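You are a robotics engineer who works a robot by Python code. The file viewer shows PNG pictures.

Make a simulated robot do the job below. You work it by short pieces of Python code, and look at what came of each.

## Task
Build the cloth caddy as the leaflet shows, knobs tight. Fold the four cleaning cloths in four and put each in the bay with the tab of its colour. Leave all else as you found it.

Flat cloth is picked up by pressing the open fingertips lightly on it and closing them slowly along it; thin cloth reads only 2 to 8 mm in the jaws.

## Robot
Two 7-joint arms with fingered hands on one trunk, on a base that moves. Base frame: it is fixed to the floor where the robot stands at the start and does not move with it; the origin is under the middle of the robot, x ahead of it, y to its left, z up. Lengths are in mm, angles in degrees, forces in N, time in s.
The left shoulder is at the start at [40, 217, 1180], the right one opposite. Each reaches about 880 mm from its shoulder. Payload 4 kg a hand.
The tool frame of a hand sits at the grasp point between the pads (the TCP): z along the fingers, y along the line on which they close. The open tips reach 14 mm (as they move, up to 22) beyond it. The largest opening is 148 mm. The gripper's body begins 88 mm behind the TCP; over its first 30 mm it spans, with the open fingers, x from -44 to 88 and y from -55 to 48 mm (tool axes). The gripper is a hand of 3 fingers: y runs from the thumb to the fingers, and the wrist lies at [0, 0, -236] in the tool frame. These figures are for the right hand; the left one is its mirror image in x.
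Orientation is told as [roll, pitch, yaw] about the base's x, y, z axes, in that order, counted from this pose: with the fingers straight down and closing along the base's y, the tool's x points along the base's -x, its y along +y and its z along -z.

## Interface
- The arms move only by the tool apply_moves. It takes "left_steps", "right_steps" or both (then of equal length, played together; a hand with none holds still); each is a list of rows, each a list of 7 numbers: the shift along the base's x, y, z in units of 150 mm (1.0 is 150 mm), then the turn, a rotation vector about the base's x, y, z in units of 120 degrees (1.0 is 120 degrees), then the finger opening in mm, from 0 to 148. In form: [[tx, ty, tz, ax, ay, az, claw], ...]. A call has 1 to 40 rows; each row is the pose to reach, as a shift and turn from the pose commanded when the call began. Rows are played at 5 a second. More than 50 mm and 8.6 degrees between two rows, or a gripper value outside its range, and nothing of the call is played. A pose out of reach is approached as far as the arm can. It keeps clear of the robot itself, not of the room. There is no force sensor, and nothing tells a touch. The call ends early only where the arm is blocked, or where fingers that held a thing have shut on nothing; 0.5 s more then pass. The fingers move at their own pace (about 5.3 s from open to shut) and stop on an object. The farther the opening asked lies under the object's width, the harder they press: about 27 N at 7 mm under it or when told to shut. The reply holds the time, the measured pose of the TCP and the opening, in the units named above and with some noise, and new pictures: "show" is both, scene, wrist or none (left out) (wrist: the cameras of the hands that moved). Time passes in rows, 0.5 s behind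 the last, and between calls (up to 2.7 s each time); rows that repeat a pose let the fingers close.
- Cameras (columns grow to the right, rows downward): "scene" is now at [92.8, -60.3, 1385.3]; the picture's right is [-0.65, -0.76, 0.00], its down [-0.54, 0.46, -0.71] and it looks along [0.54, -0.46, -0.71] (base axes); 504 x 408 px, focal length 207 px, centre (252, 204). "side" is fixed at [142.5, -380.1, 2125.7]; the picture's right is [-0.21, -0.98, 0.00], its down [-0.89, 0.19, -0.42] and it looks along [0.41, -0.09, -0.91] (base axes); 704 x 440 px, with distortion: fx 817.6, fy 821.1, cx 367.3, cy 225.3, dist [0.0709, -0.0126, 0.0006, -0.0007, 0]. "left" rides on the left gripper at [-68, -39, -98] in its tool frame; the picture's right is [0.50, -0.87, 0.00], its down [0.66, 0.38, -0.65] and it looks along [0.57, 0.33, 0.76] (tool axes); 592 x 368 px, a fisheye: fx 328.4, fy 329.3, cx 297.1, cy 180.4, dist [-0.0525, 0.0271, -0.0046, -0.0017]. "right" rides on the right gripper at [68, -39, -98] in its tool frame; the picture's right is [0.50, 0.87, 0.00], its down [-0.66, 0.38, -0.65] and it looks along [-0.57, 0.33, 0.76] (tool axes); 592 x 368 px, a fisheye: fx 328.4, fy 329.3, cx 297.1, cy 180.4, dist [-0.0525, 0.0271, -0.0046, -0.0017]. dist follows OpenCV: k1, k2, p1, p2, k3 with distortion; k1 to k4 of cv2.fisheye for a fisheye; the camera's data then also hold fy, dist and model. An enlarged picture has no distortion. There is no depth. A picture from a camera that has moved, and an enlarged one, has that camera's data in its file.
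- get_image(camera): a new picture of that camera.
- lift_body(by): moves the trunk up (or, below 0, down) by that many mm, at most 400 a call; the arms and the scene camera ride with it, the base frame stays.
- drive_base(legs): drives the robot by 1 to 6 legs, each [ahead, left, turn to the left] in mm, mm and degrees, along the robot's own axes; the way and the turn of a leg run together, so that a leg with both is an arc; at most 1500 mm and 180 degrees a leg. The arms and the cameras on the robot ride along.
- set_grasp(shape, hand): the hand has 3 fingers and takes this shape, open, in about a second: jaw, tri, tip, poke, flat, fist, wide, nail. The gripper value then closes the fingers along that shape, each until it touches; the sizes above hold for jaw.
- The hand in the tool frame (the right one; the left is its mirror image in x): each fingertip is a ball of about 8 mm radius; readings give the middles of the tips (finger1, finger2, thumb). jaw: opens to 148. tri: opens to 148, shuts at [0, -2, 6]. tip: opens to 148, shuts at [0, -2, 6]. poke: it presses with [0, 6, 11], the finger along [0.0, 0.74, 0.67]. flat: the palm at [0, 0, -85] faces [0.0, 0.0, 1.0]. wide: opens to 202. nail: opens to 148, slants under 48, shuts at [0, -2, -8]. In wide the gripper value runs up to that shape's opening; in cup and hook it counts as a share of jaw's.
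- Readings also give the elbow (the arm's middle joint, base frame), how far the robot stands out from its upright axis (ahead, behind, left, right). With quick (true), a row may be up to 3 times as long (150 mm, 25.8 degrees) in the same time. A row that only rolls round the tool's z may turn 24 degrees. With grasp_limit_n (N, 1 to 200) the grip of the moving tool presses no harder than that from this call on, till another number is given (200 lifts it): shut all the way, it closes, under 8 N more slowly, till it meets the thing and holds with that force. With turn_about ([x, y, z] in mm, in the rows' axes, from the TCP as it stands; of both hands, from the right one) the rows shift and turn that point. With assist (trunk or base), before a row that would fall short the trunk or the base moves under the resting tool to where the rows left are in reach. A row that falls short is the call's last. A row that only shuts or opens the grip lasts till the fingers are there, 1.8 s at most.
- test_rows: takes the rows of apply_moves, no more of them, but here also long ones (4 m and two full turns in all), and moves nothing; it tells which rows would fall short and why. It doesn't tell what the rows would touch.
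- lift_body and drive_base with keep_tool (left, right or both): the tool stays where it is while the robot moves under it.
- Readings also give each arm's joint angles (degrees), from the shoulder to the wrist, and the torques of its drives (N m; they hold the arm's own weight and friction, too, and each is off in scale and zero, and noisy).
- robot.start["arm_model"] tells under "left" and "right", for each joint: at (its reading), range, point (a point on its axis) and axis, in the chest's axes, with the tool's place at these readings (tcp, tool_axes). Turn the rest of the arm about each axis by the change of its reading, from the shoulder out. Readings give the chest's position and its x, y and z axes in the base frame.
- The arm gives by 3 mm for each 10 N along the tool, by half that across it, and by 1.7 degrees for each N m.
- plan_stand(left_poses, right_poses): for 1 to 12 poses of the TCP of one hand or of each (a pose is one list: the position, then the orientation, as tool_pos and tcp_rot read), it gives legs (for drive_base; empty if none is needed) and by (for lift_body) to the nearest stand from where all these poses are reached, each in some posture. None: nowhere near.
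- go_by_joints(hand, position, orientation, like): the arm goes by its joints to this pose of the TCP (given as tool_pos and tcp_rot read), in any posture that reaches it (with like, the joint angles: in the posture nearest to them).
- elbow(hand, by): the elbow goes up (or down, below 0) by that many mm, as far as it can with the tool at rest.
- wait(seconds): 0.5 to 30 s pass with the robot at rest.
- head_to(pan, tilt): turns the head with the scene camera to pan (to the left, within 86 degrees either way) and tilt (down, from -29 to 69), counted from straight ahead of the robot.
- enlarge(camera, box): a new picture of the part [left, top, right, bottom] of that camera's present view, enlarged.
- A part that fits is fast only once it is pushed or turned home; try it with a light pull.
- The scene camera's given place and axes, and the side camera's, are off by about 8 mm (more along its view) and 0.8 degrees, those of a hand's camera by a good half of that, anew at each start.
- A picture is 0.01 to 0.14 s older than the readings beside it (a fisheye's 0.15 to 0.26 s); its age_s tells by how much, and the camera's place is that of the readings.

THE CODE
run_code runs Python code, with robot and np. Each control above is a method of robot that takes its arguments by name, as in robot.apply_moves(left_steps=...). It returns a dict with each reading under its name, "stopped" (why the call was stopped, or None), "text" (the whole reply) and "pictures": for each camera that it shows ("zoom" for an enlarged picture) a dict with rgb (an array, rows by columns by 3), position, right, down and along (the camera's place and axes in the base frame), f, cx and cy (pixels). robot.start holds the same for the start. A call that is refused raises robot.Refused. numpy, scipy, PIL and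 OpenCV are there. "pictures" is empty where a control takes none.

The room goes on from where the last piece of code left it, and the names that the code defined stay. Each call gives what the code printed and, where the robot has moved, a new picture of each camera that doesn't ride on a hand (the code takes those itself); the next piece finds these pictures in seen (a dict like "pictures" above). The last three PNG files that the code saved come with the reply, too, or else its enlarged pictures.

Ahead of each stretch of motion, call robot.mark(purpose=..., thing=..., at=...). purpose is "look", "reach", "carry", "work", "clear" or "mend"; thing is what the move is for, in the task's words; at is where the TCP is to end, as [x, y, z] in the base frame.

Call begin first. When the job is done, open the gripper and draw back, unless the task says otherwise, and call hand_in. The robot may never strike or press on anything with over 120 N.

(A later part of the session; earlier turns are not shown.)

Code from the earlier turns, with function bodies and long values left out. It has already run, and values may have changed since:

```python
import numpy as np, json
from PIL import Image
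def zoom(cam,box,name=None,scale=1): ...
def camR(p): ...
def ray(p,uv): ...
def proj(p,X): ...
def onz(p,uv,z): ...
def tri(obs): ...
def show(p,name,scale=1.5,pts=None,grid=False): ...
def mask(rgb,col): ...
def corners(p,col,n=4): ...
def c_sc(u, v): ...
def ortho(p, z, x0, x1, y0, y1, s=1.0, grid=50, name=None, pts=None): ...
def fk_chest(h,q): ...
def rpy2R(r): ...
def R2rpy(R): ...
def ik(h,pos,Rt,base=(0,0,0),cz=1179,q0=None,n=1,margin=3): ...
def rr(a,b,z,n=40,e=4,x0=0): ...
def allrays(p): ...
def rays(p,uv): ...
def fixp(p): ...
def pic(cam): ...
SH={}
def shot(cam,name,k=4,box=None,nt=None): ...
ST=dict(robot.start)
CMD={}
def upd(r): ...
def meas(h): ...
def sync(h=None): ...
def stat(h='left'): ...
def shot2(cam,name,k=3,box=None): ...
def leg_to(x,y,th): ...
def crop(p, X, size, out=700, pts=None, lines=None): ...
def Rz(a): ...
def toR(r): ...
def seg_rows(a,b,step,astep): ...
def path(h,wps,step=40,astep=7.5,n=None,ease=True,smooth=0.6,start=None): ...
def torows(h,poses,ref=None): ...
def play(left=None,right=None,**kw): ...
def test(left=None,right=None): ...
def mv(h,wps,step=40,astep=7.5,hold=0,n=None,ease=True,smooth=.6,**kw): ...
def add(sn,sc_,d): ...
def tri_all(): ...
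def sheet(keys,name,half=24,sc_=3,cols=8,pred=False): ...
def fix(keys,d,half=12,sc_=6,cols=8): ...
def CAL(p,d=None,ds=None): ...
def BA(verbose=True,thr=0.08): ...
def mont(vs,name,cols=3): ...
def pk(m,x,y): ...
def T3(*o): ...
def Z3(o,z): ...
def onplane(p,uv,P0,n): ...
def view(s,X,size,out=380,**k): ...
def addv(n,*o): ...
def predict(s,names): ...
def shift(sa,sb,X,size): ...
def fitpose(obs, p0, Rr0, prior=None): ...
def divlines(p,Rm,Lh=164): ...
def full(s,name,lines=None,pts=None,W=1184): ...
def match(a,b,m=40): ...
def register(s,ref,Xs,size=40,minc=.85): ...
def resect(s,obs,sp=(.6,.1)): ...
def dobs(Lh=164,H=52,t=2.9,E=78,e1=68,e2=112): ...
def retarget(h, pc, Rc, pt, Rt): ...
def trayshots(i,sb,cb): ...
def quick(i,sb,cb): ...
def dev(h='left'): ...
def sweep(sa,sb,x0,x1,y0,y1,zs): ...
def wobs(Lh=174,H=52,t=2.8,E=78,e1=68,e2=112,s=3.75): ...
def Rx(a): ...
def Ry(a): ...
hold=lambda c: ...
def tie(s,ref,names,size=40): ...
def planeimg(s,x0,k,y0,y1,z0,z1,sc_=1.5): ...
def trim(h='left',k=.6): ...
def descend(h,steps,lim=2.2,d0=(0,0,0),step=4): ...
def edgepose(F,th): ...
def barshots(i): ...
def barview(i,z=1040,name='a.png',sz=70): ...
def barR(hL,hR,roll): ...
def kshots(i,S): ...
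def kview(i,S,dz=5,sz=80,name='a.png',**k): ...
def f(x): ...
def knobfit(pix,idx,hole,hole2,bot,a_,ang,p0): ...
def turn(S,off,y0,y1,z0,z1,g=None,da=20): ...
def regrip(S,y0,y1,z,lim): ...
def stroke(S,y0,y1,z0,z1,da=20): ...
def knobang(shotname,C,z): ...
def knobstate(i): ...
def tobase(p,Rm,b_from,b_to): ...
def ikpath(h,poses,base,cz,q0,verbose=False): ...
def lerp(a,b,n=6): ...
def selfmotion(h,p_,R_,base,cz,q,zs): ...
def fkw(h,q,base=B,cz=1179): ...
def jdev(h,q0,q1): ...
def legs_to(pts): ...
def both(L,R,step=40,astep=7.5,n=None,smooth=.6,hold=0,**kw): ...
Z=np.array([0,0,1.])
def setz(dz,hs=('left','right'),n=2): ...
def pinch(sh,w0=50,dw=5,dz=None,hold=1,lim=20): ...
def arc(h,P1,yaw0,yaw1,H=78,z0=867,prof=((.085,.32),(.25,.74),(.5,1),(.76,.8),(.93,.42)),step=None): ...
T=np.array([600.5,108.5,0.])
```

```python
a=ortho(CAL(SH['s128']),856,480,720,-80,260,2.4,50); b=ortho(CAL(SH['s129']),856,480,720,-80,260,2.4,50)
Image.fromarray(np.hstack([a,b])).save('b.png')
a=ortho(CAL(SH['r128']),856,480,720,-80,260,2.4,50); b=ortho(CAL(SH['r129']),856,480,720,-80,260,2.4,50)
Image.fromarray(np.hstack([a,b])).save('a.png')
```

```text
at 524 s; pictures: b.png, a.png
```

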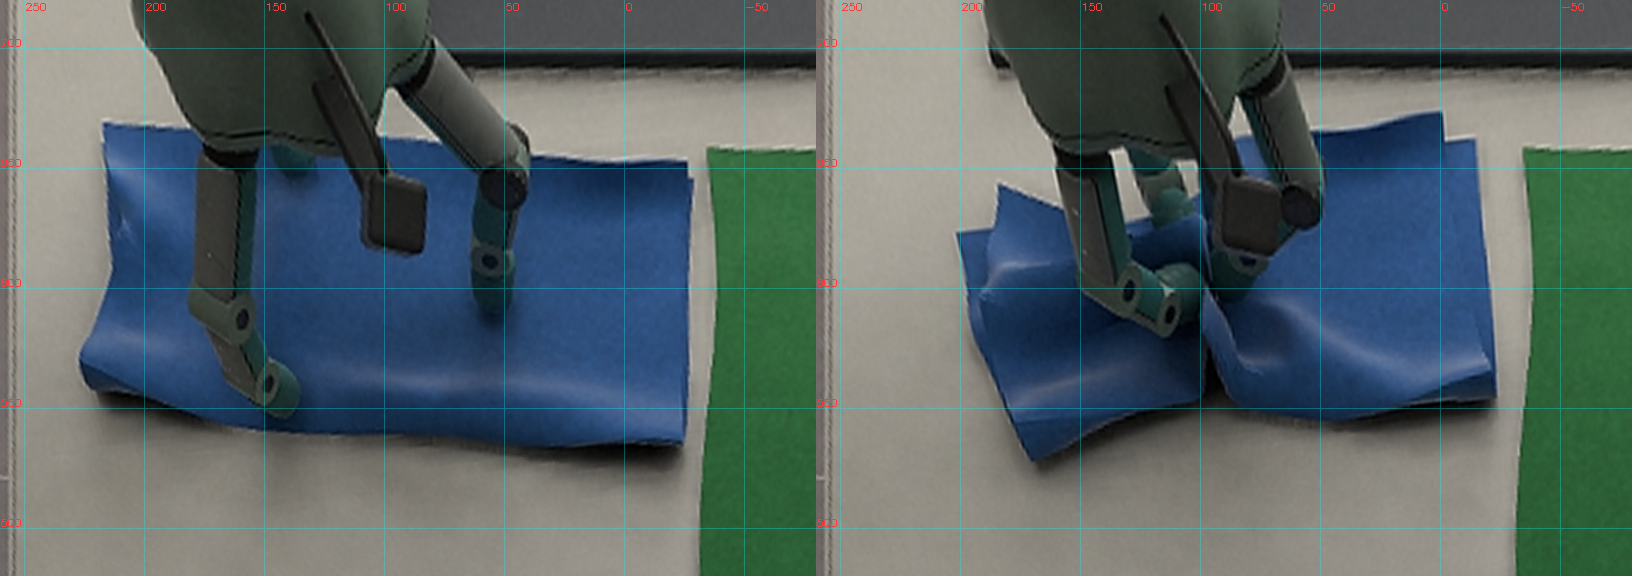

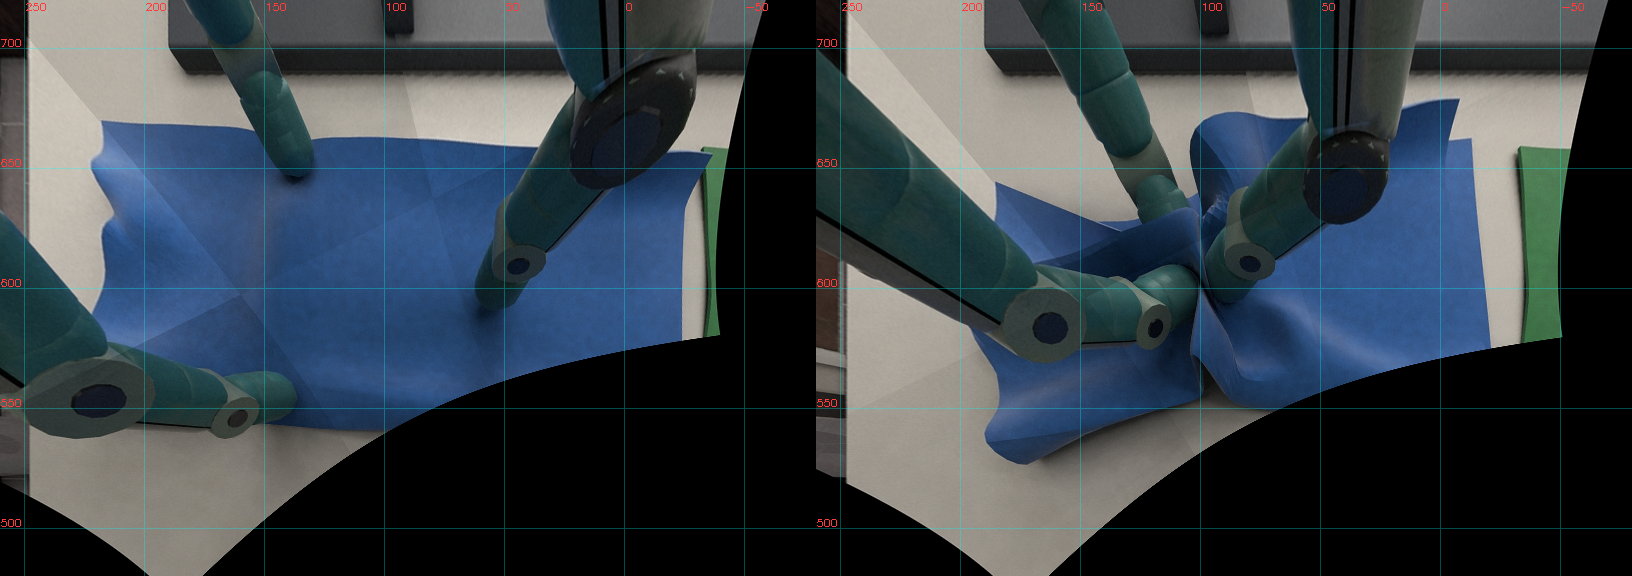

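```python
robot.mark(purpose='work',thing='blue cloth: lift the middle so the halves fold together',at=[590,90,925])
mv('right',[([596,94,922],None,None)],step=12)
shot2('scene','s130',3,[150,140,380,280]); shot2('right','r130',2)
full('r130','c.png',W=1100)
mont([view('s130',[600,95,880],330,700)],'a.png',1)
```

```text
right t 526.7 pos [595.8, 95.2, 922.0] rot [-0.1, 0.1, -4.0] w 17.2 q [83.8, -5.9, -82.6, 66.3, -138.0, 116.4, 127.3] stopped None
at 527 s; pictures: scene, side, c.png, a.png
```

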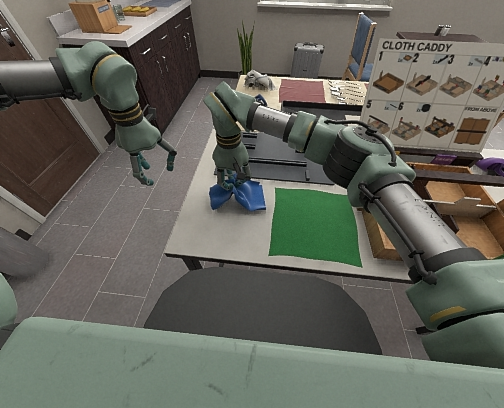

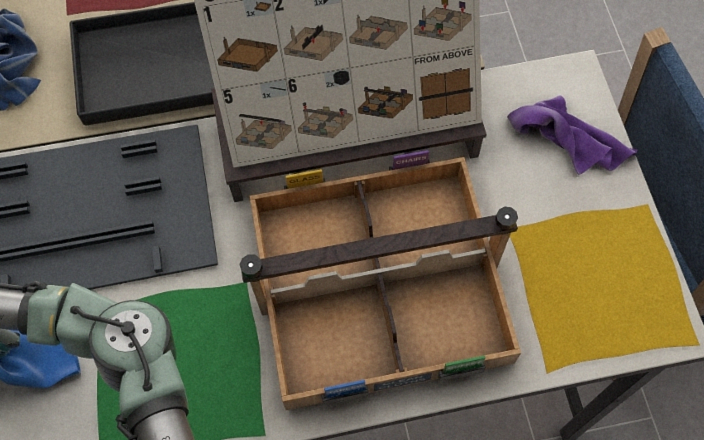

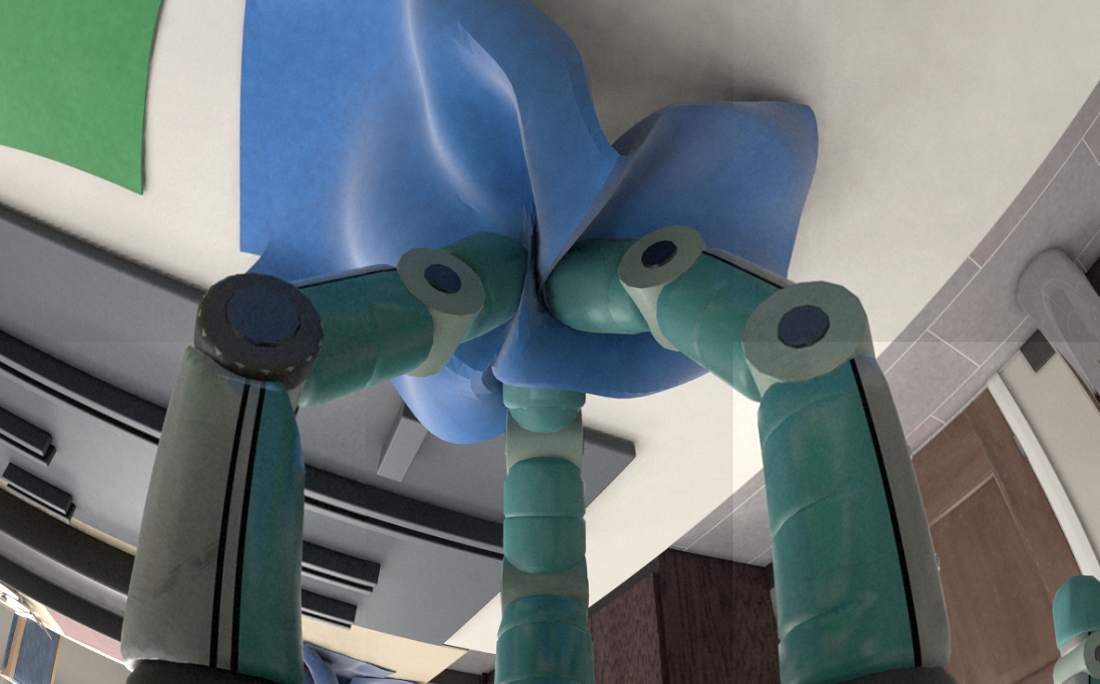

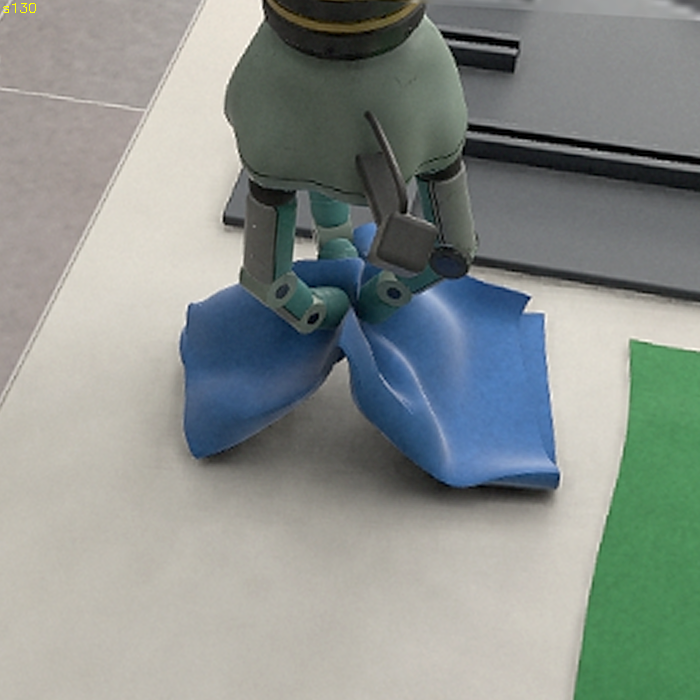

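```python
robot.mark(purpose='carry',thing='blue cloth to the bay with the blue tab',at=[560,60,1040])
mv('right',[([588,86,990],None,None),([565,60,1035],toR(0),None)],step=15)
shot2('scene','s131',3,[150,120,380,280]); shot2('right','r131',2); shot2('left','l131',2); shot2('side','d131',2)
full('l131','c.png',W=1100)
mont([view('s131',[565,60,980],330,700),view('d131',[565,60,980],330,700)],'a.png',2)
```

```text
right t 529.4 pos [565.1, 60.9, 1035.4] rot [-0.2, 0.0, 0.0] w 17.2 q [95.7, 0.7, -79.9, 79.2, -131.1, 126.1, 125.4] stopped None
at 530 s; pictures: scene, side, c.png, a.png
```

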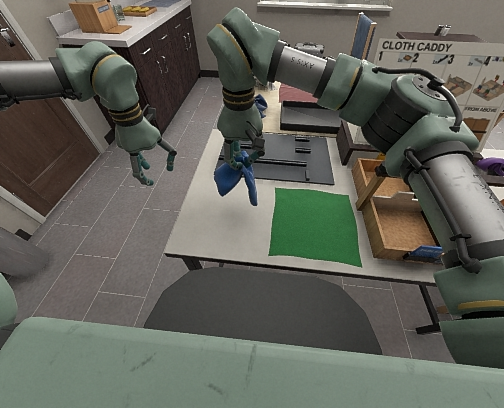

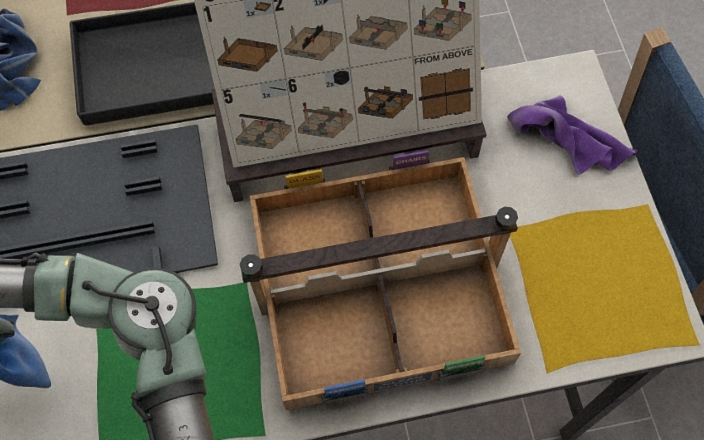

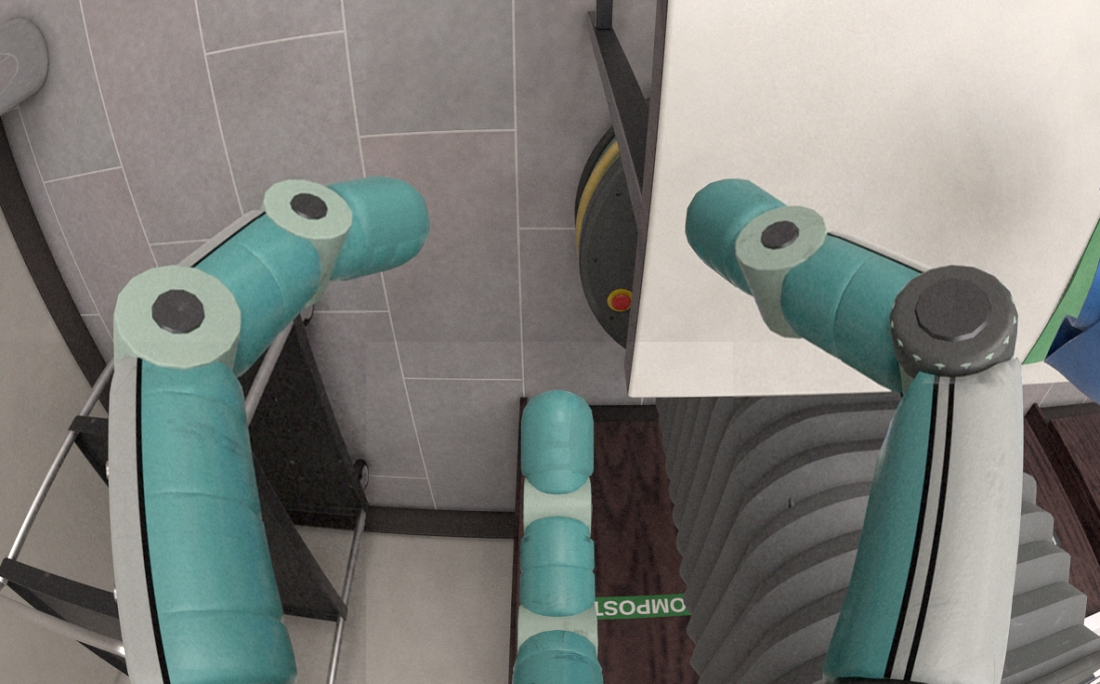

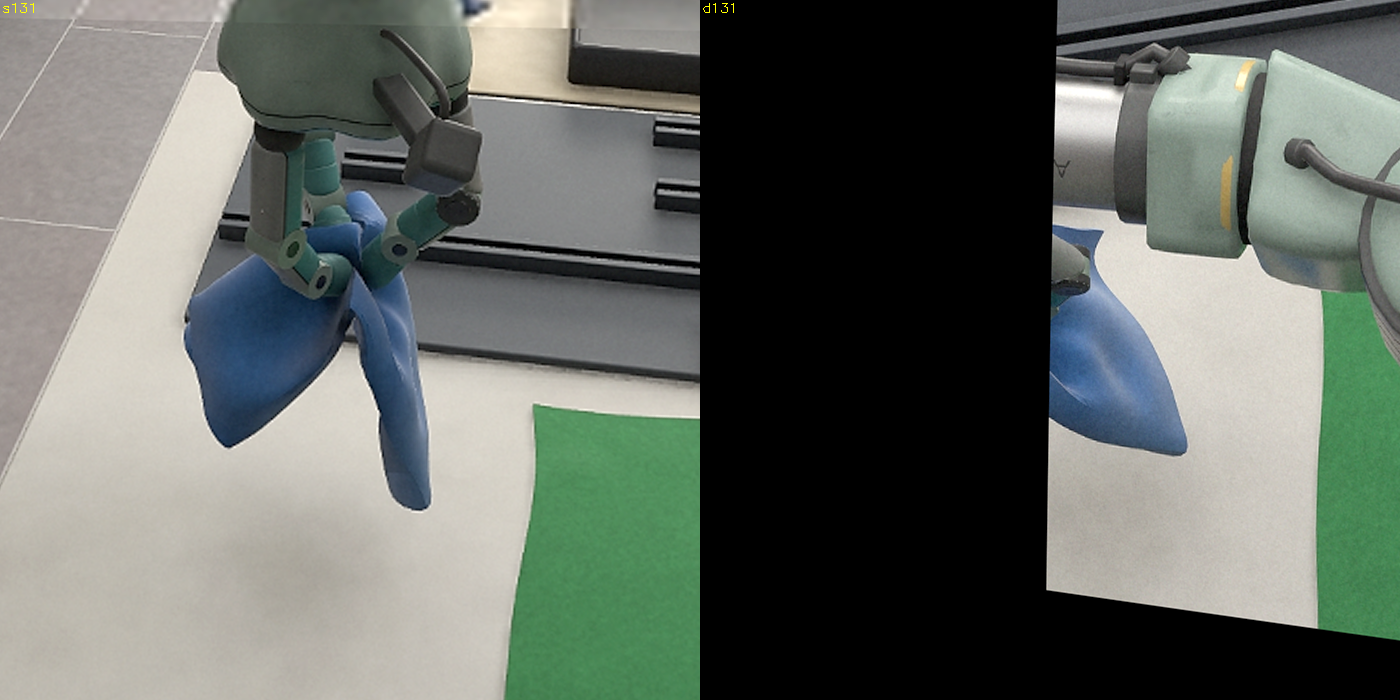

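```python
a=ortho(CAL(SH['d128']),911,400,820,-720,-260,1.9,50); b=ortho(CAL(SH['d128']),860,400,820,-720,-260,1.9,50)
Image.fromarray(np.hstack([a,b])).save('b.png')
full('r131','c.png',W=1100)
```

```text
at 530 s; pictures: b.png, c.png
```

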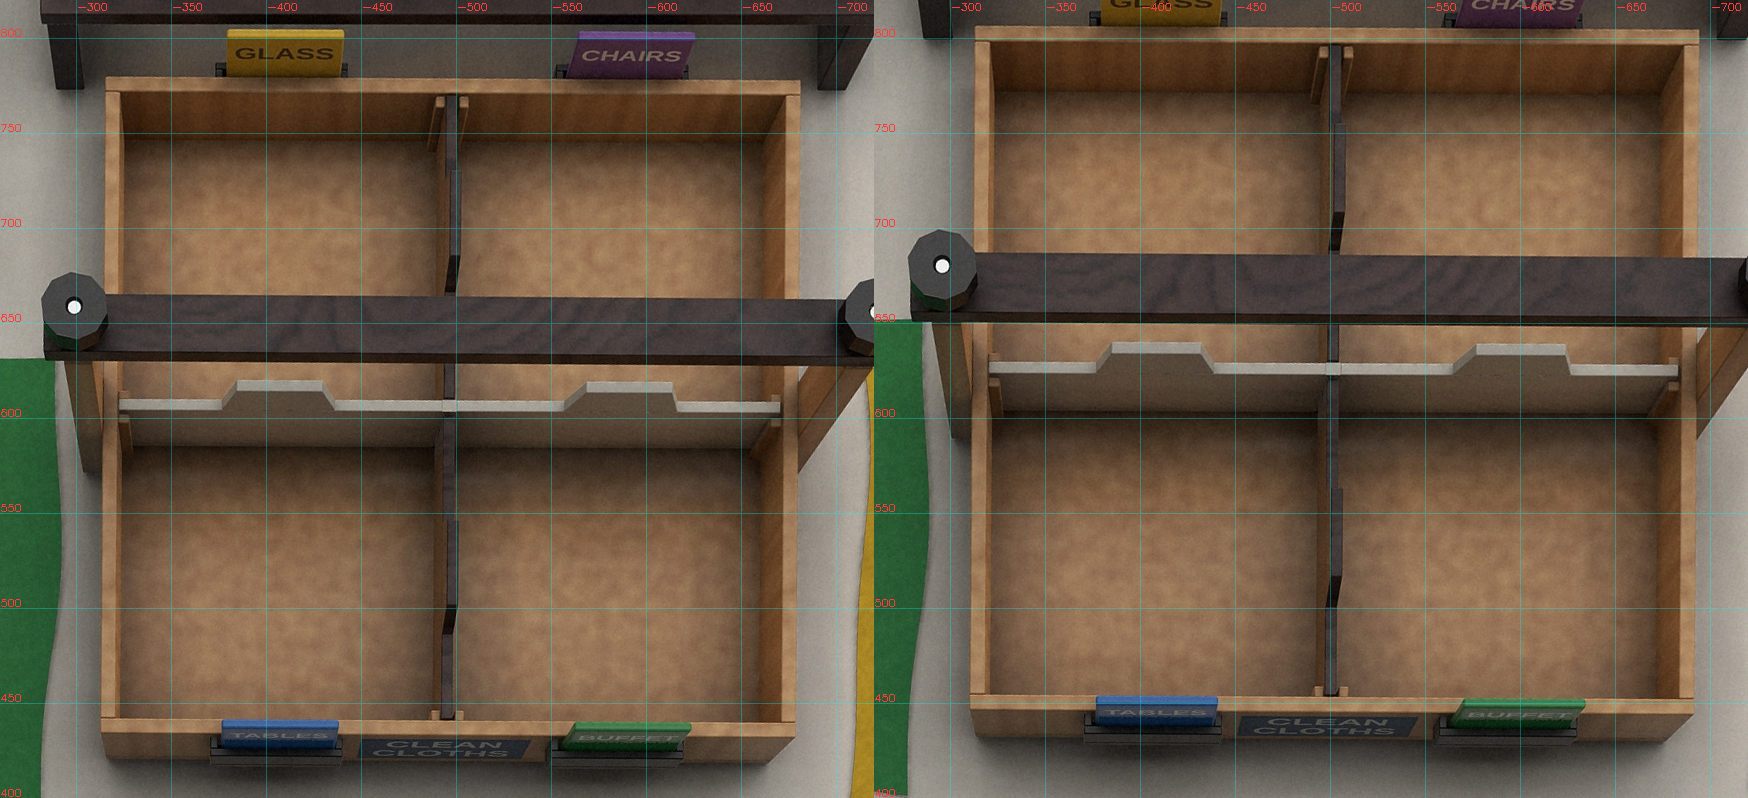

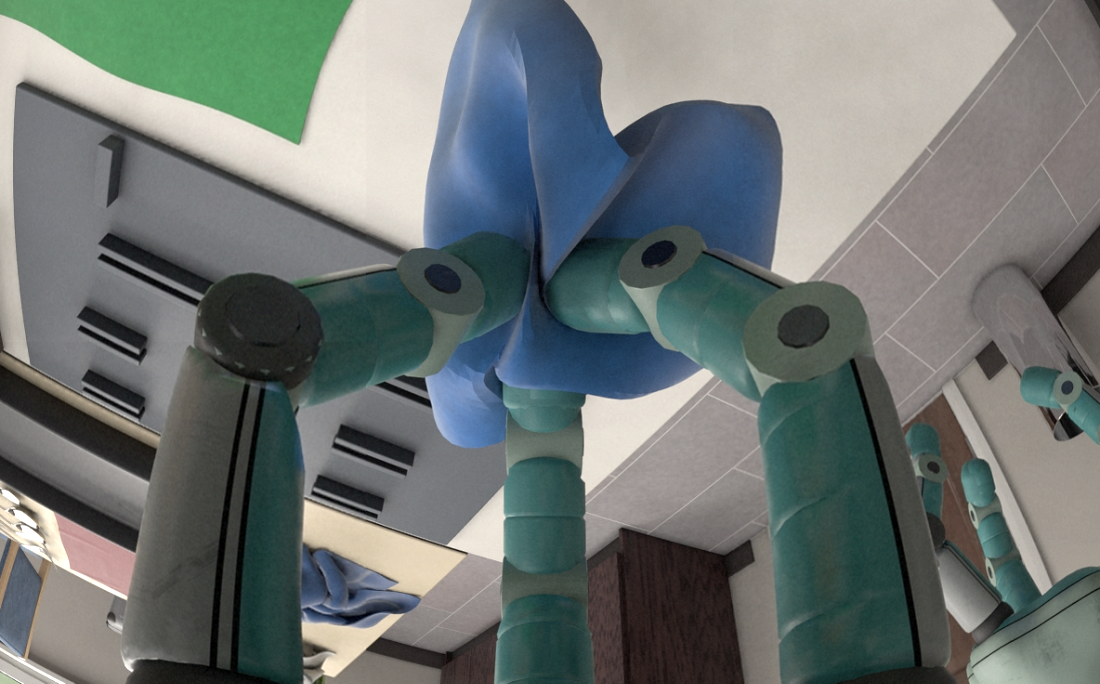

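```python
w=[([520,-100,1025],toR(0),None,22),([517,-280,1015],None,None,22),([517,-335,1006],None,None,12),([517,-385,974],None,None,10),([517,-402,954],None,None,10)]
ps=path('right',w+[([517,-420,930],None,None,10),([517,-432,893],None,None,10)],22)
print(len(ps)); print(robot.test_rows(right_steps=torows('right',ps[::2][:40]))['text'][:600])
robot.mark(purpose='carry',thing='blue cloth to the bay with the blue tab',at=[517,-430,893])
mv('right',w,step=22); print(ST['right_elbow'] if 'right_elbow' in ST else [k for k in ST if 'elb' in k])
shot2('scene','s132',3,[300,120,504,280]); shot2('right','r132',2); shot2('side','d132',3)
full('r132','c.png',W=1100)
mont([view('s132',[517,-380,920],330,700),view('d132',[517,-380,920],330,700)],'a.png',2)
```

```text
38
every row is in reach
right fingertips at the last pose, as now bent (base frame): [[509.0, -426.0, 895.0], [526.0, -425.0, 895.0], [517.0, -442.0, 894.0]]
right t 536.9 pos [516.7, -401.7, 954.1] rot [-0.1, 0.1, 0.0] w 17.2 q [86.6, 68.7, -82.5, 109.3, -128.6, 115.9, 92.6] stopped None
[284.0, -561.0, 1171.0]
at 537 s; pictures: scene, side, c.png, a.png
```

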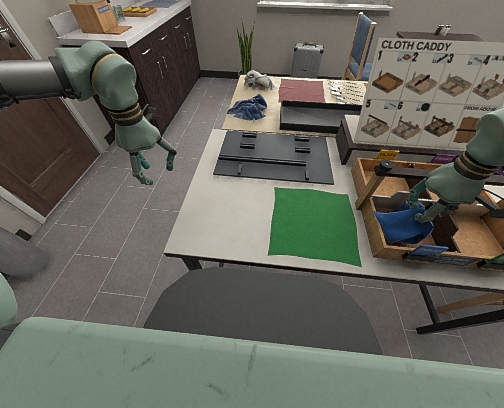

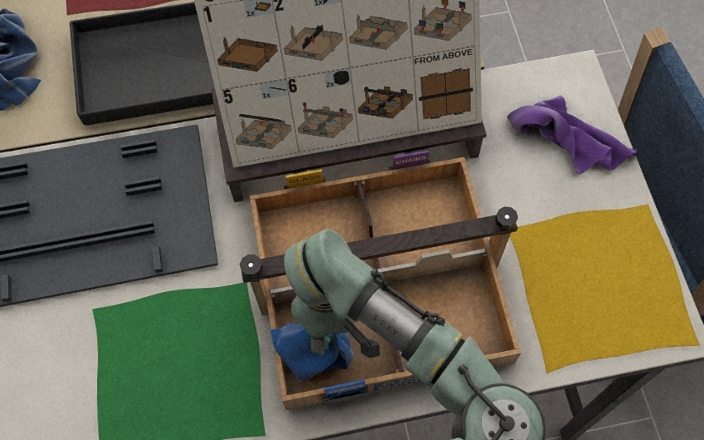

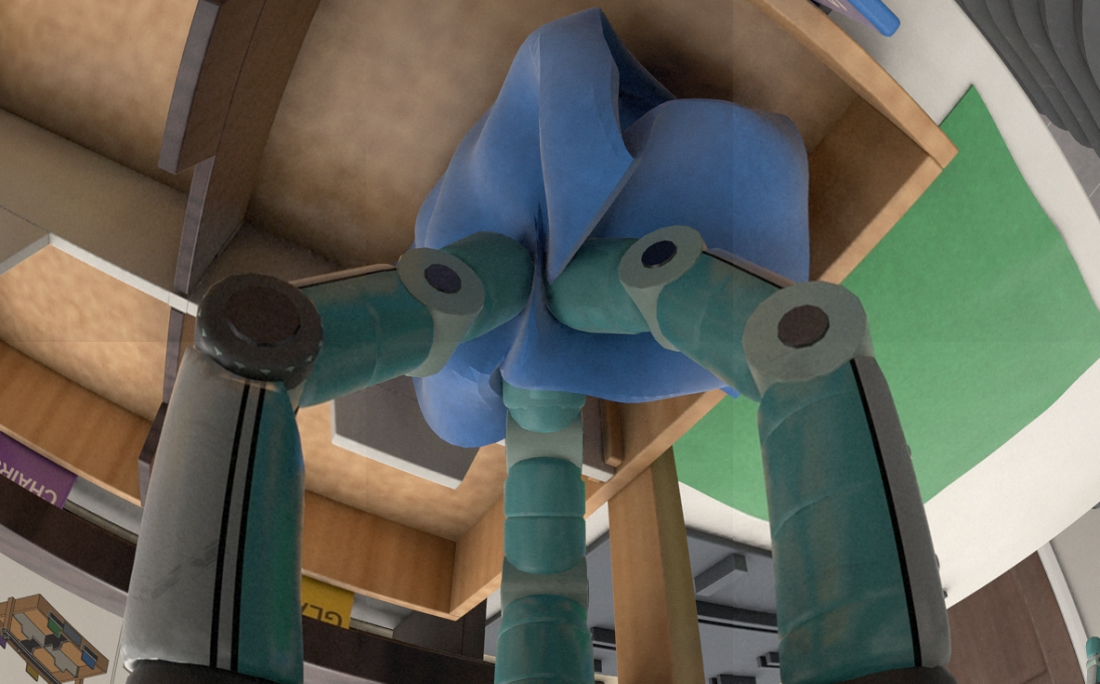

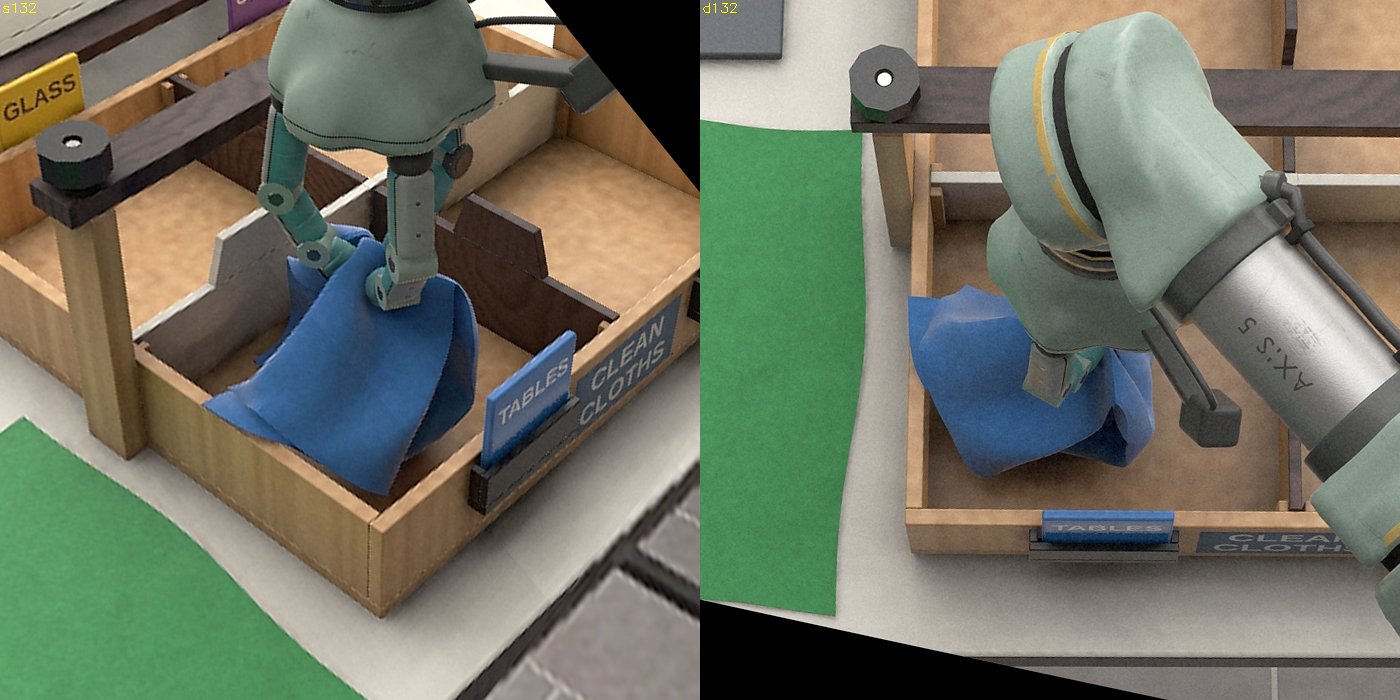

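```python
mv('right',[([518,-421,928],None,None),([519,-429,890],None,None)],step=9); dev('right')
shot2('scene','s133',3,[300,120,504,280]); shot2('right','r133',2); shot2('side','d133',3)
full('r133','c.png',W=1100)
mont([view('s133',[517,-400,890],280,700),view('d133',[517,-400,890],280,700)],'a.png',2)
```

```text
right t 539.5 pos [518.7, -428.2, 890.3] rot [-0.1, 0.1, 0.1] w 17.2 q [77.6, 70.3, -82.8, 105.5, -128.5, 104.9, 92.7] stopped None
dev [-0.3  0.8  0.3] [-0.1  0.1  0.1] tq [14.31, 3.07, 8.37, -0.73, -0.13, -0.06, 0.19]
at 540 s; pictures: scene, side, c.png, a.png
```

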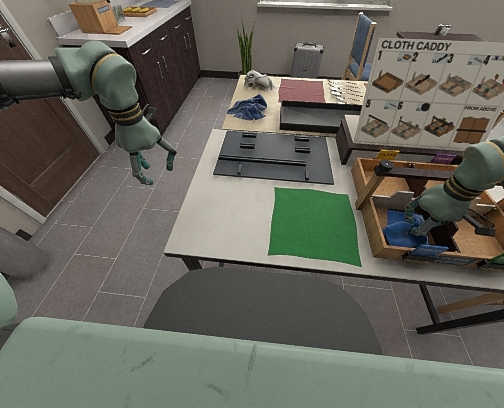

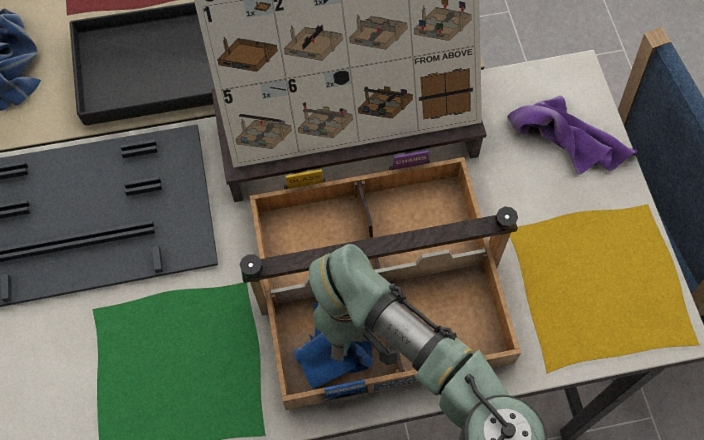

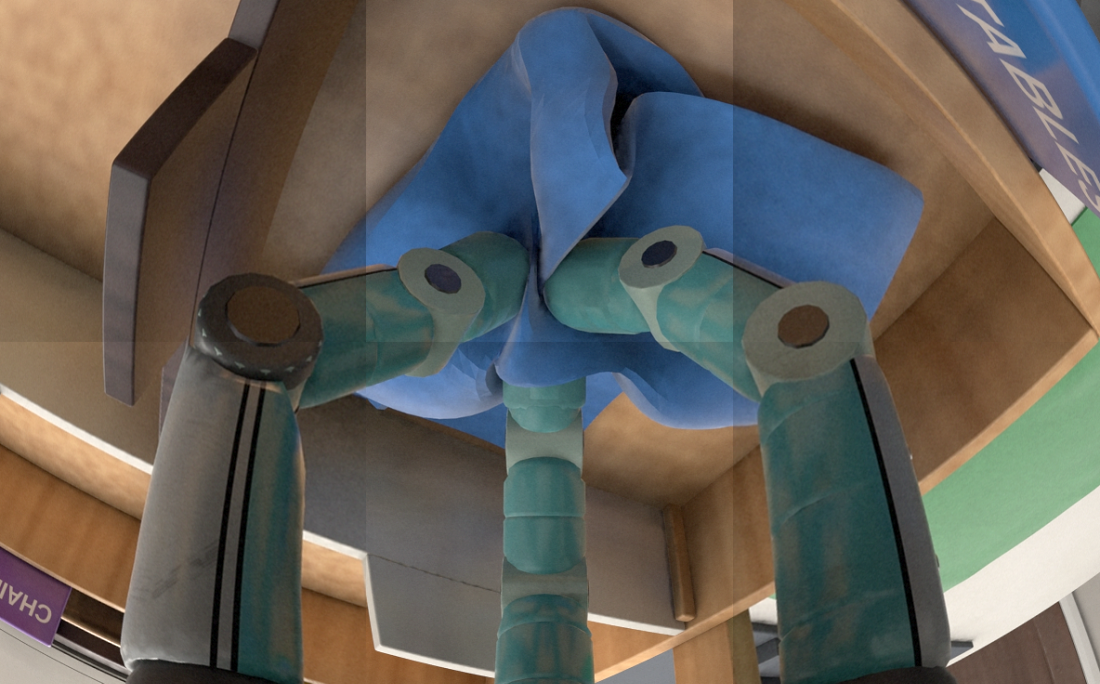

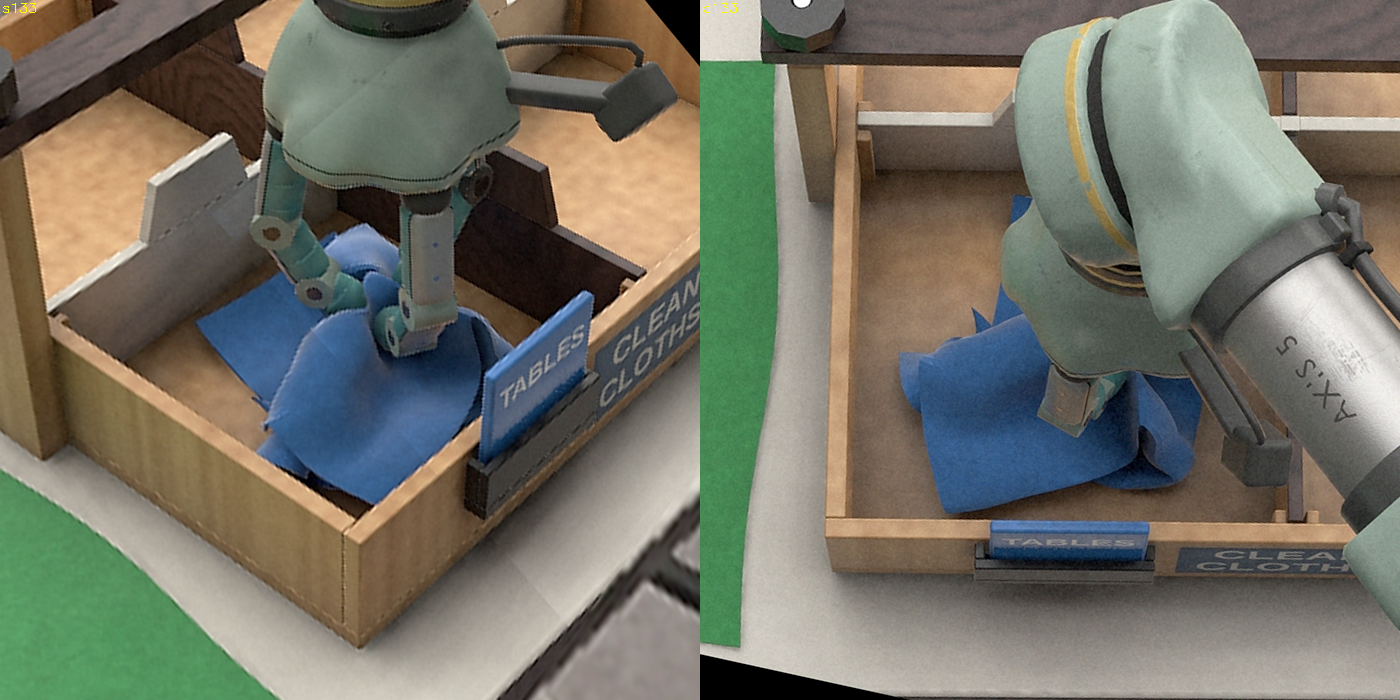

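```python
robot.mark(purpose='clear',thing='blue cloth in its bay',at=[505,-420,1000])
P=CMD['right'][0]
play(right=[[P+[0,0.7*i,0],toR(0),float(w)] for i,w in enumerate([20,26,32,38,44,48])])
mv('right',[([519,-425,930],None,56),([512,-425,1000],None,60)],step=14)
shot2('scene','s134',3,[300,120,504,280]); shot2('right','r134',2); shot2('side','d134',3)
full('r134','c.png',W=1100)
mont([view('s134',[517,-400,880],280,700),view('d134',[517,-400,880],280,700)],'a.png',2)
```

```text
right t 544.9 pos [511.8, -424.6, 1000.1] rot [-0.1, 0.1, 0.0] w 58.5 q [92.8, 70.7, -81.8, 107.1, -129.7, 124.5, 83.9] stopped None
at 545 s; pictures: scene, side, c.png, a.png
```

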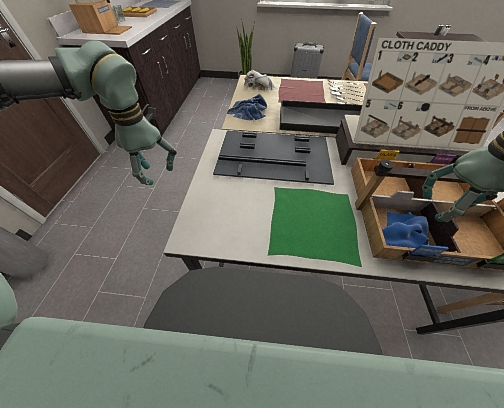

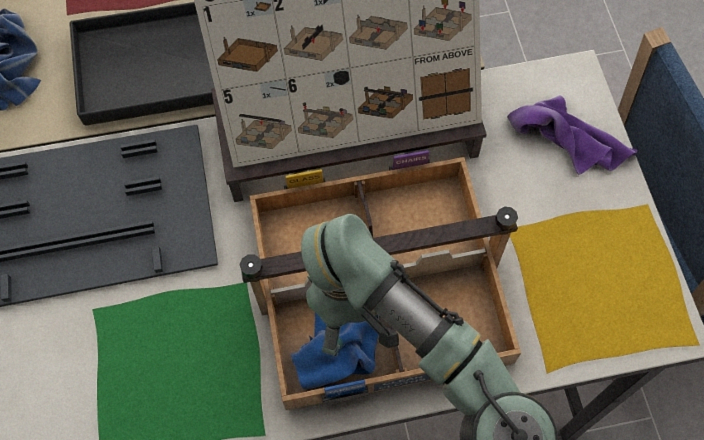

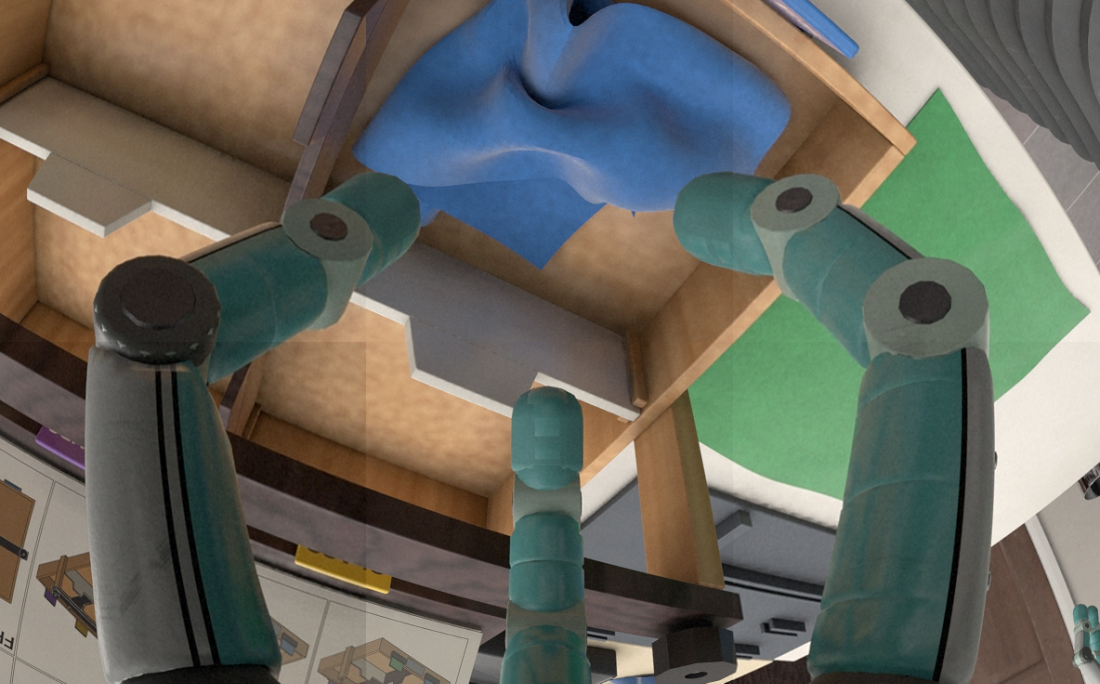

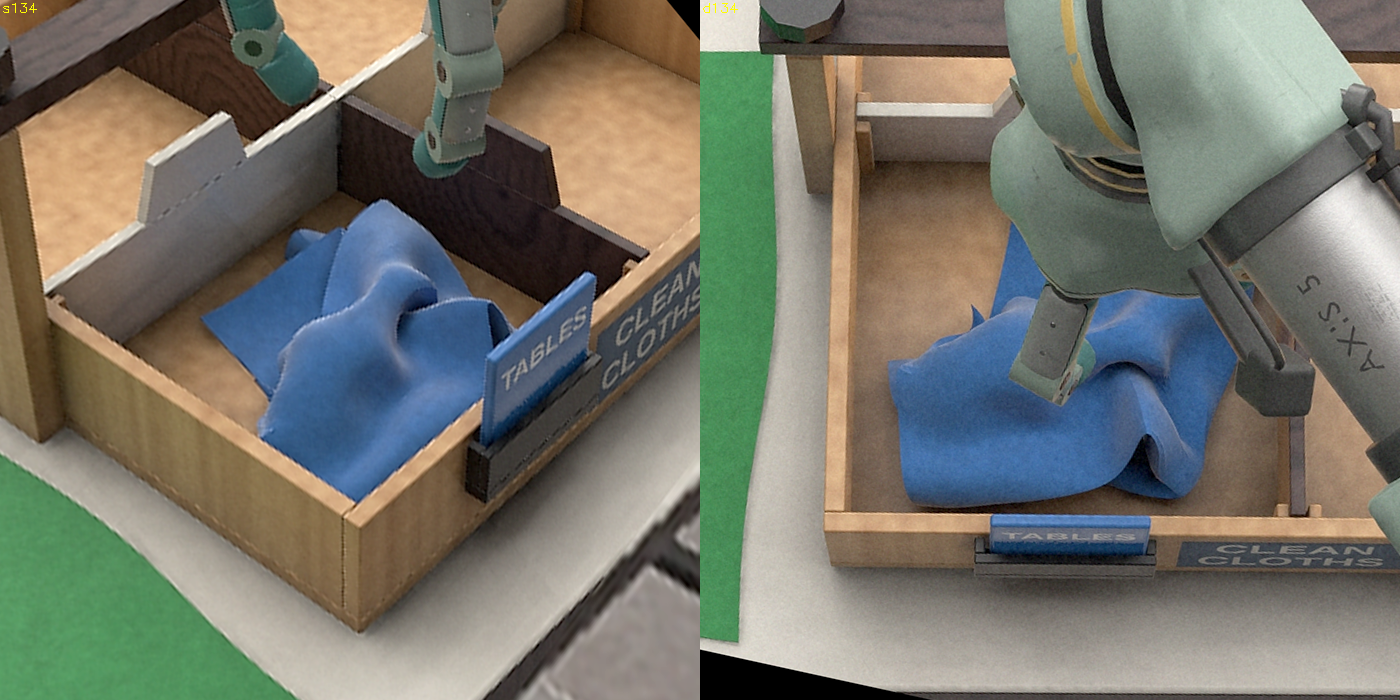

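```python
a=ortho(CAL(SH['d134']),853,360,700,-340,30,2.3,50); b=ortho(CAL(SH['s131']),853,360,700,-340,30,2.3,50)
Image.fromarray(np.hstack([a,b])).save('b.png')
```

```text
at 545 s; pictures: b.png
```

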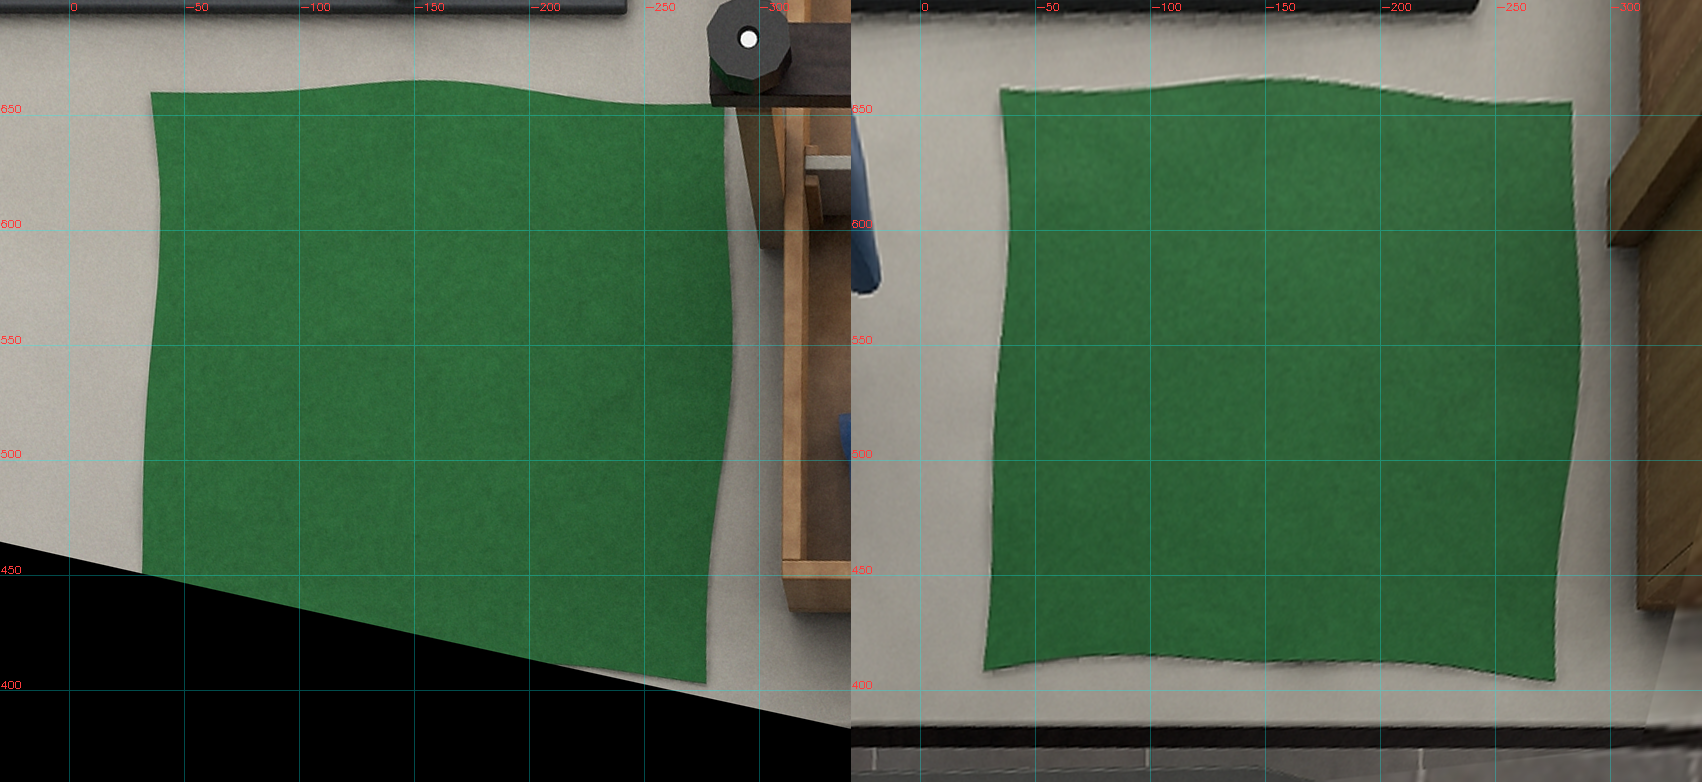

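```python
L=[([470,60,950],toR(70),60),([426,-58,905],toR(92),60),([426,-58,872],None,None,10)]
R=[([445,-285,975],toR(55),60),([422,-246,905],toR(88),60),([422,-246,872],None,None,10)]
a=path('left',L,30); b=path('right',R,30,n=len(a)); test(a,b)
robot.mark(purpose='reach',thing='green cloth: its two near corners',at=[422,-246,866])
both(L,R,step=30)
shot2('scene','s135',3,[200,150,420,300]); shot2('right','r135',2); shot2('left','l135',2)
a=ortho(CAL(SH['l135']),853,370,500,-120,10,5,10); b=ortho(CAL(SH['r135']),853,370,500,-310,-180,5,10)
Image.fromarray(np.hstack([a,b])).save('b.png'); dev('left'); dev('right'); print(ST['left_elbow'],ST['right_elbow'])
```

```text
test: every row is in reach
left fingertips at the last pose, as now bent (base frame): [[406.0, -26.0, 866.0], [408.0, -91.0, 866.0], [464.0, -57.0, 866.0]]
right fingertips at the last pose, as now bent (base frame): [[402.0, -278.0, 866.0], [404.0, -212.0, 866.0], [460.0, -247.0, 866.0]]
left t 550.0 pos [425.5, -57.7, 872.2] rot [-0.3, -0.1, 92.1] w 59.2 q [88.6, 5.7, -101.7, 114.7, -125.7, 95.8, 82.2] stopped None
right t 550.0 pos [421.5, -245.6, 872.0] rot [0.0, -0.2, 88.1] w 58.5 q [79.5, 55.7, -92.8, 136.6, -135.4, 104.3, 51.2] stopped None
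dev [-0.5  0.3  0.2] [ 0.1 -0.3  0.1] tq [15.23, 0.97, 5.5, 1.04, -0.09, -0.01, 0.06]
dev [-0.5  0.4  0. ] [ 0.2 -0.   0.1] tq [15.22, 1.9, 6.95, 0.76, -0.1, -0.03, 0.23]
[480.0, 211.0, 1163.0] [350.0, -515.0, 1134.0]
at 550 s; pictures: scene, side, b.png
```

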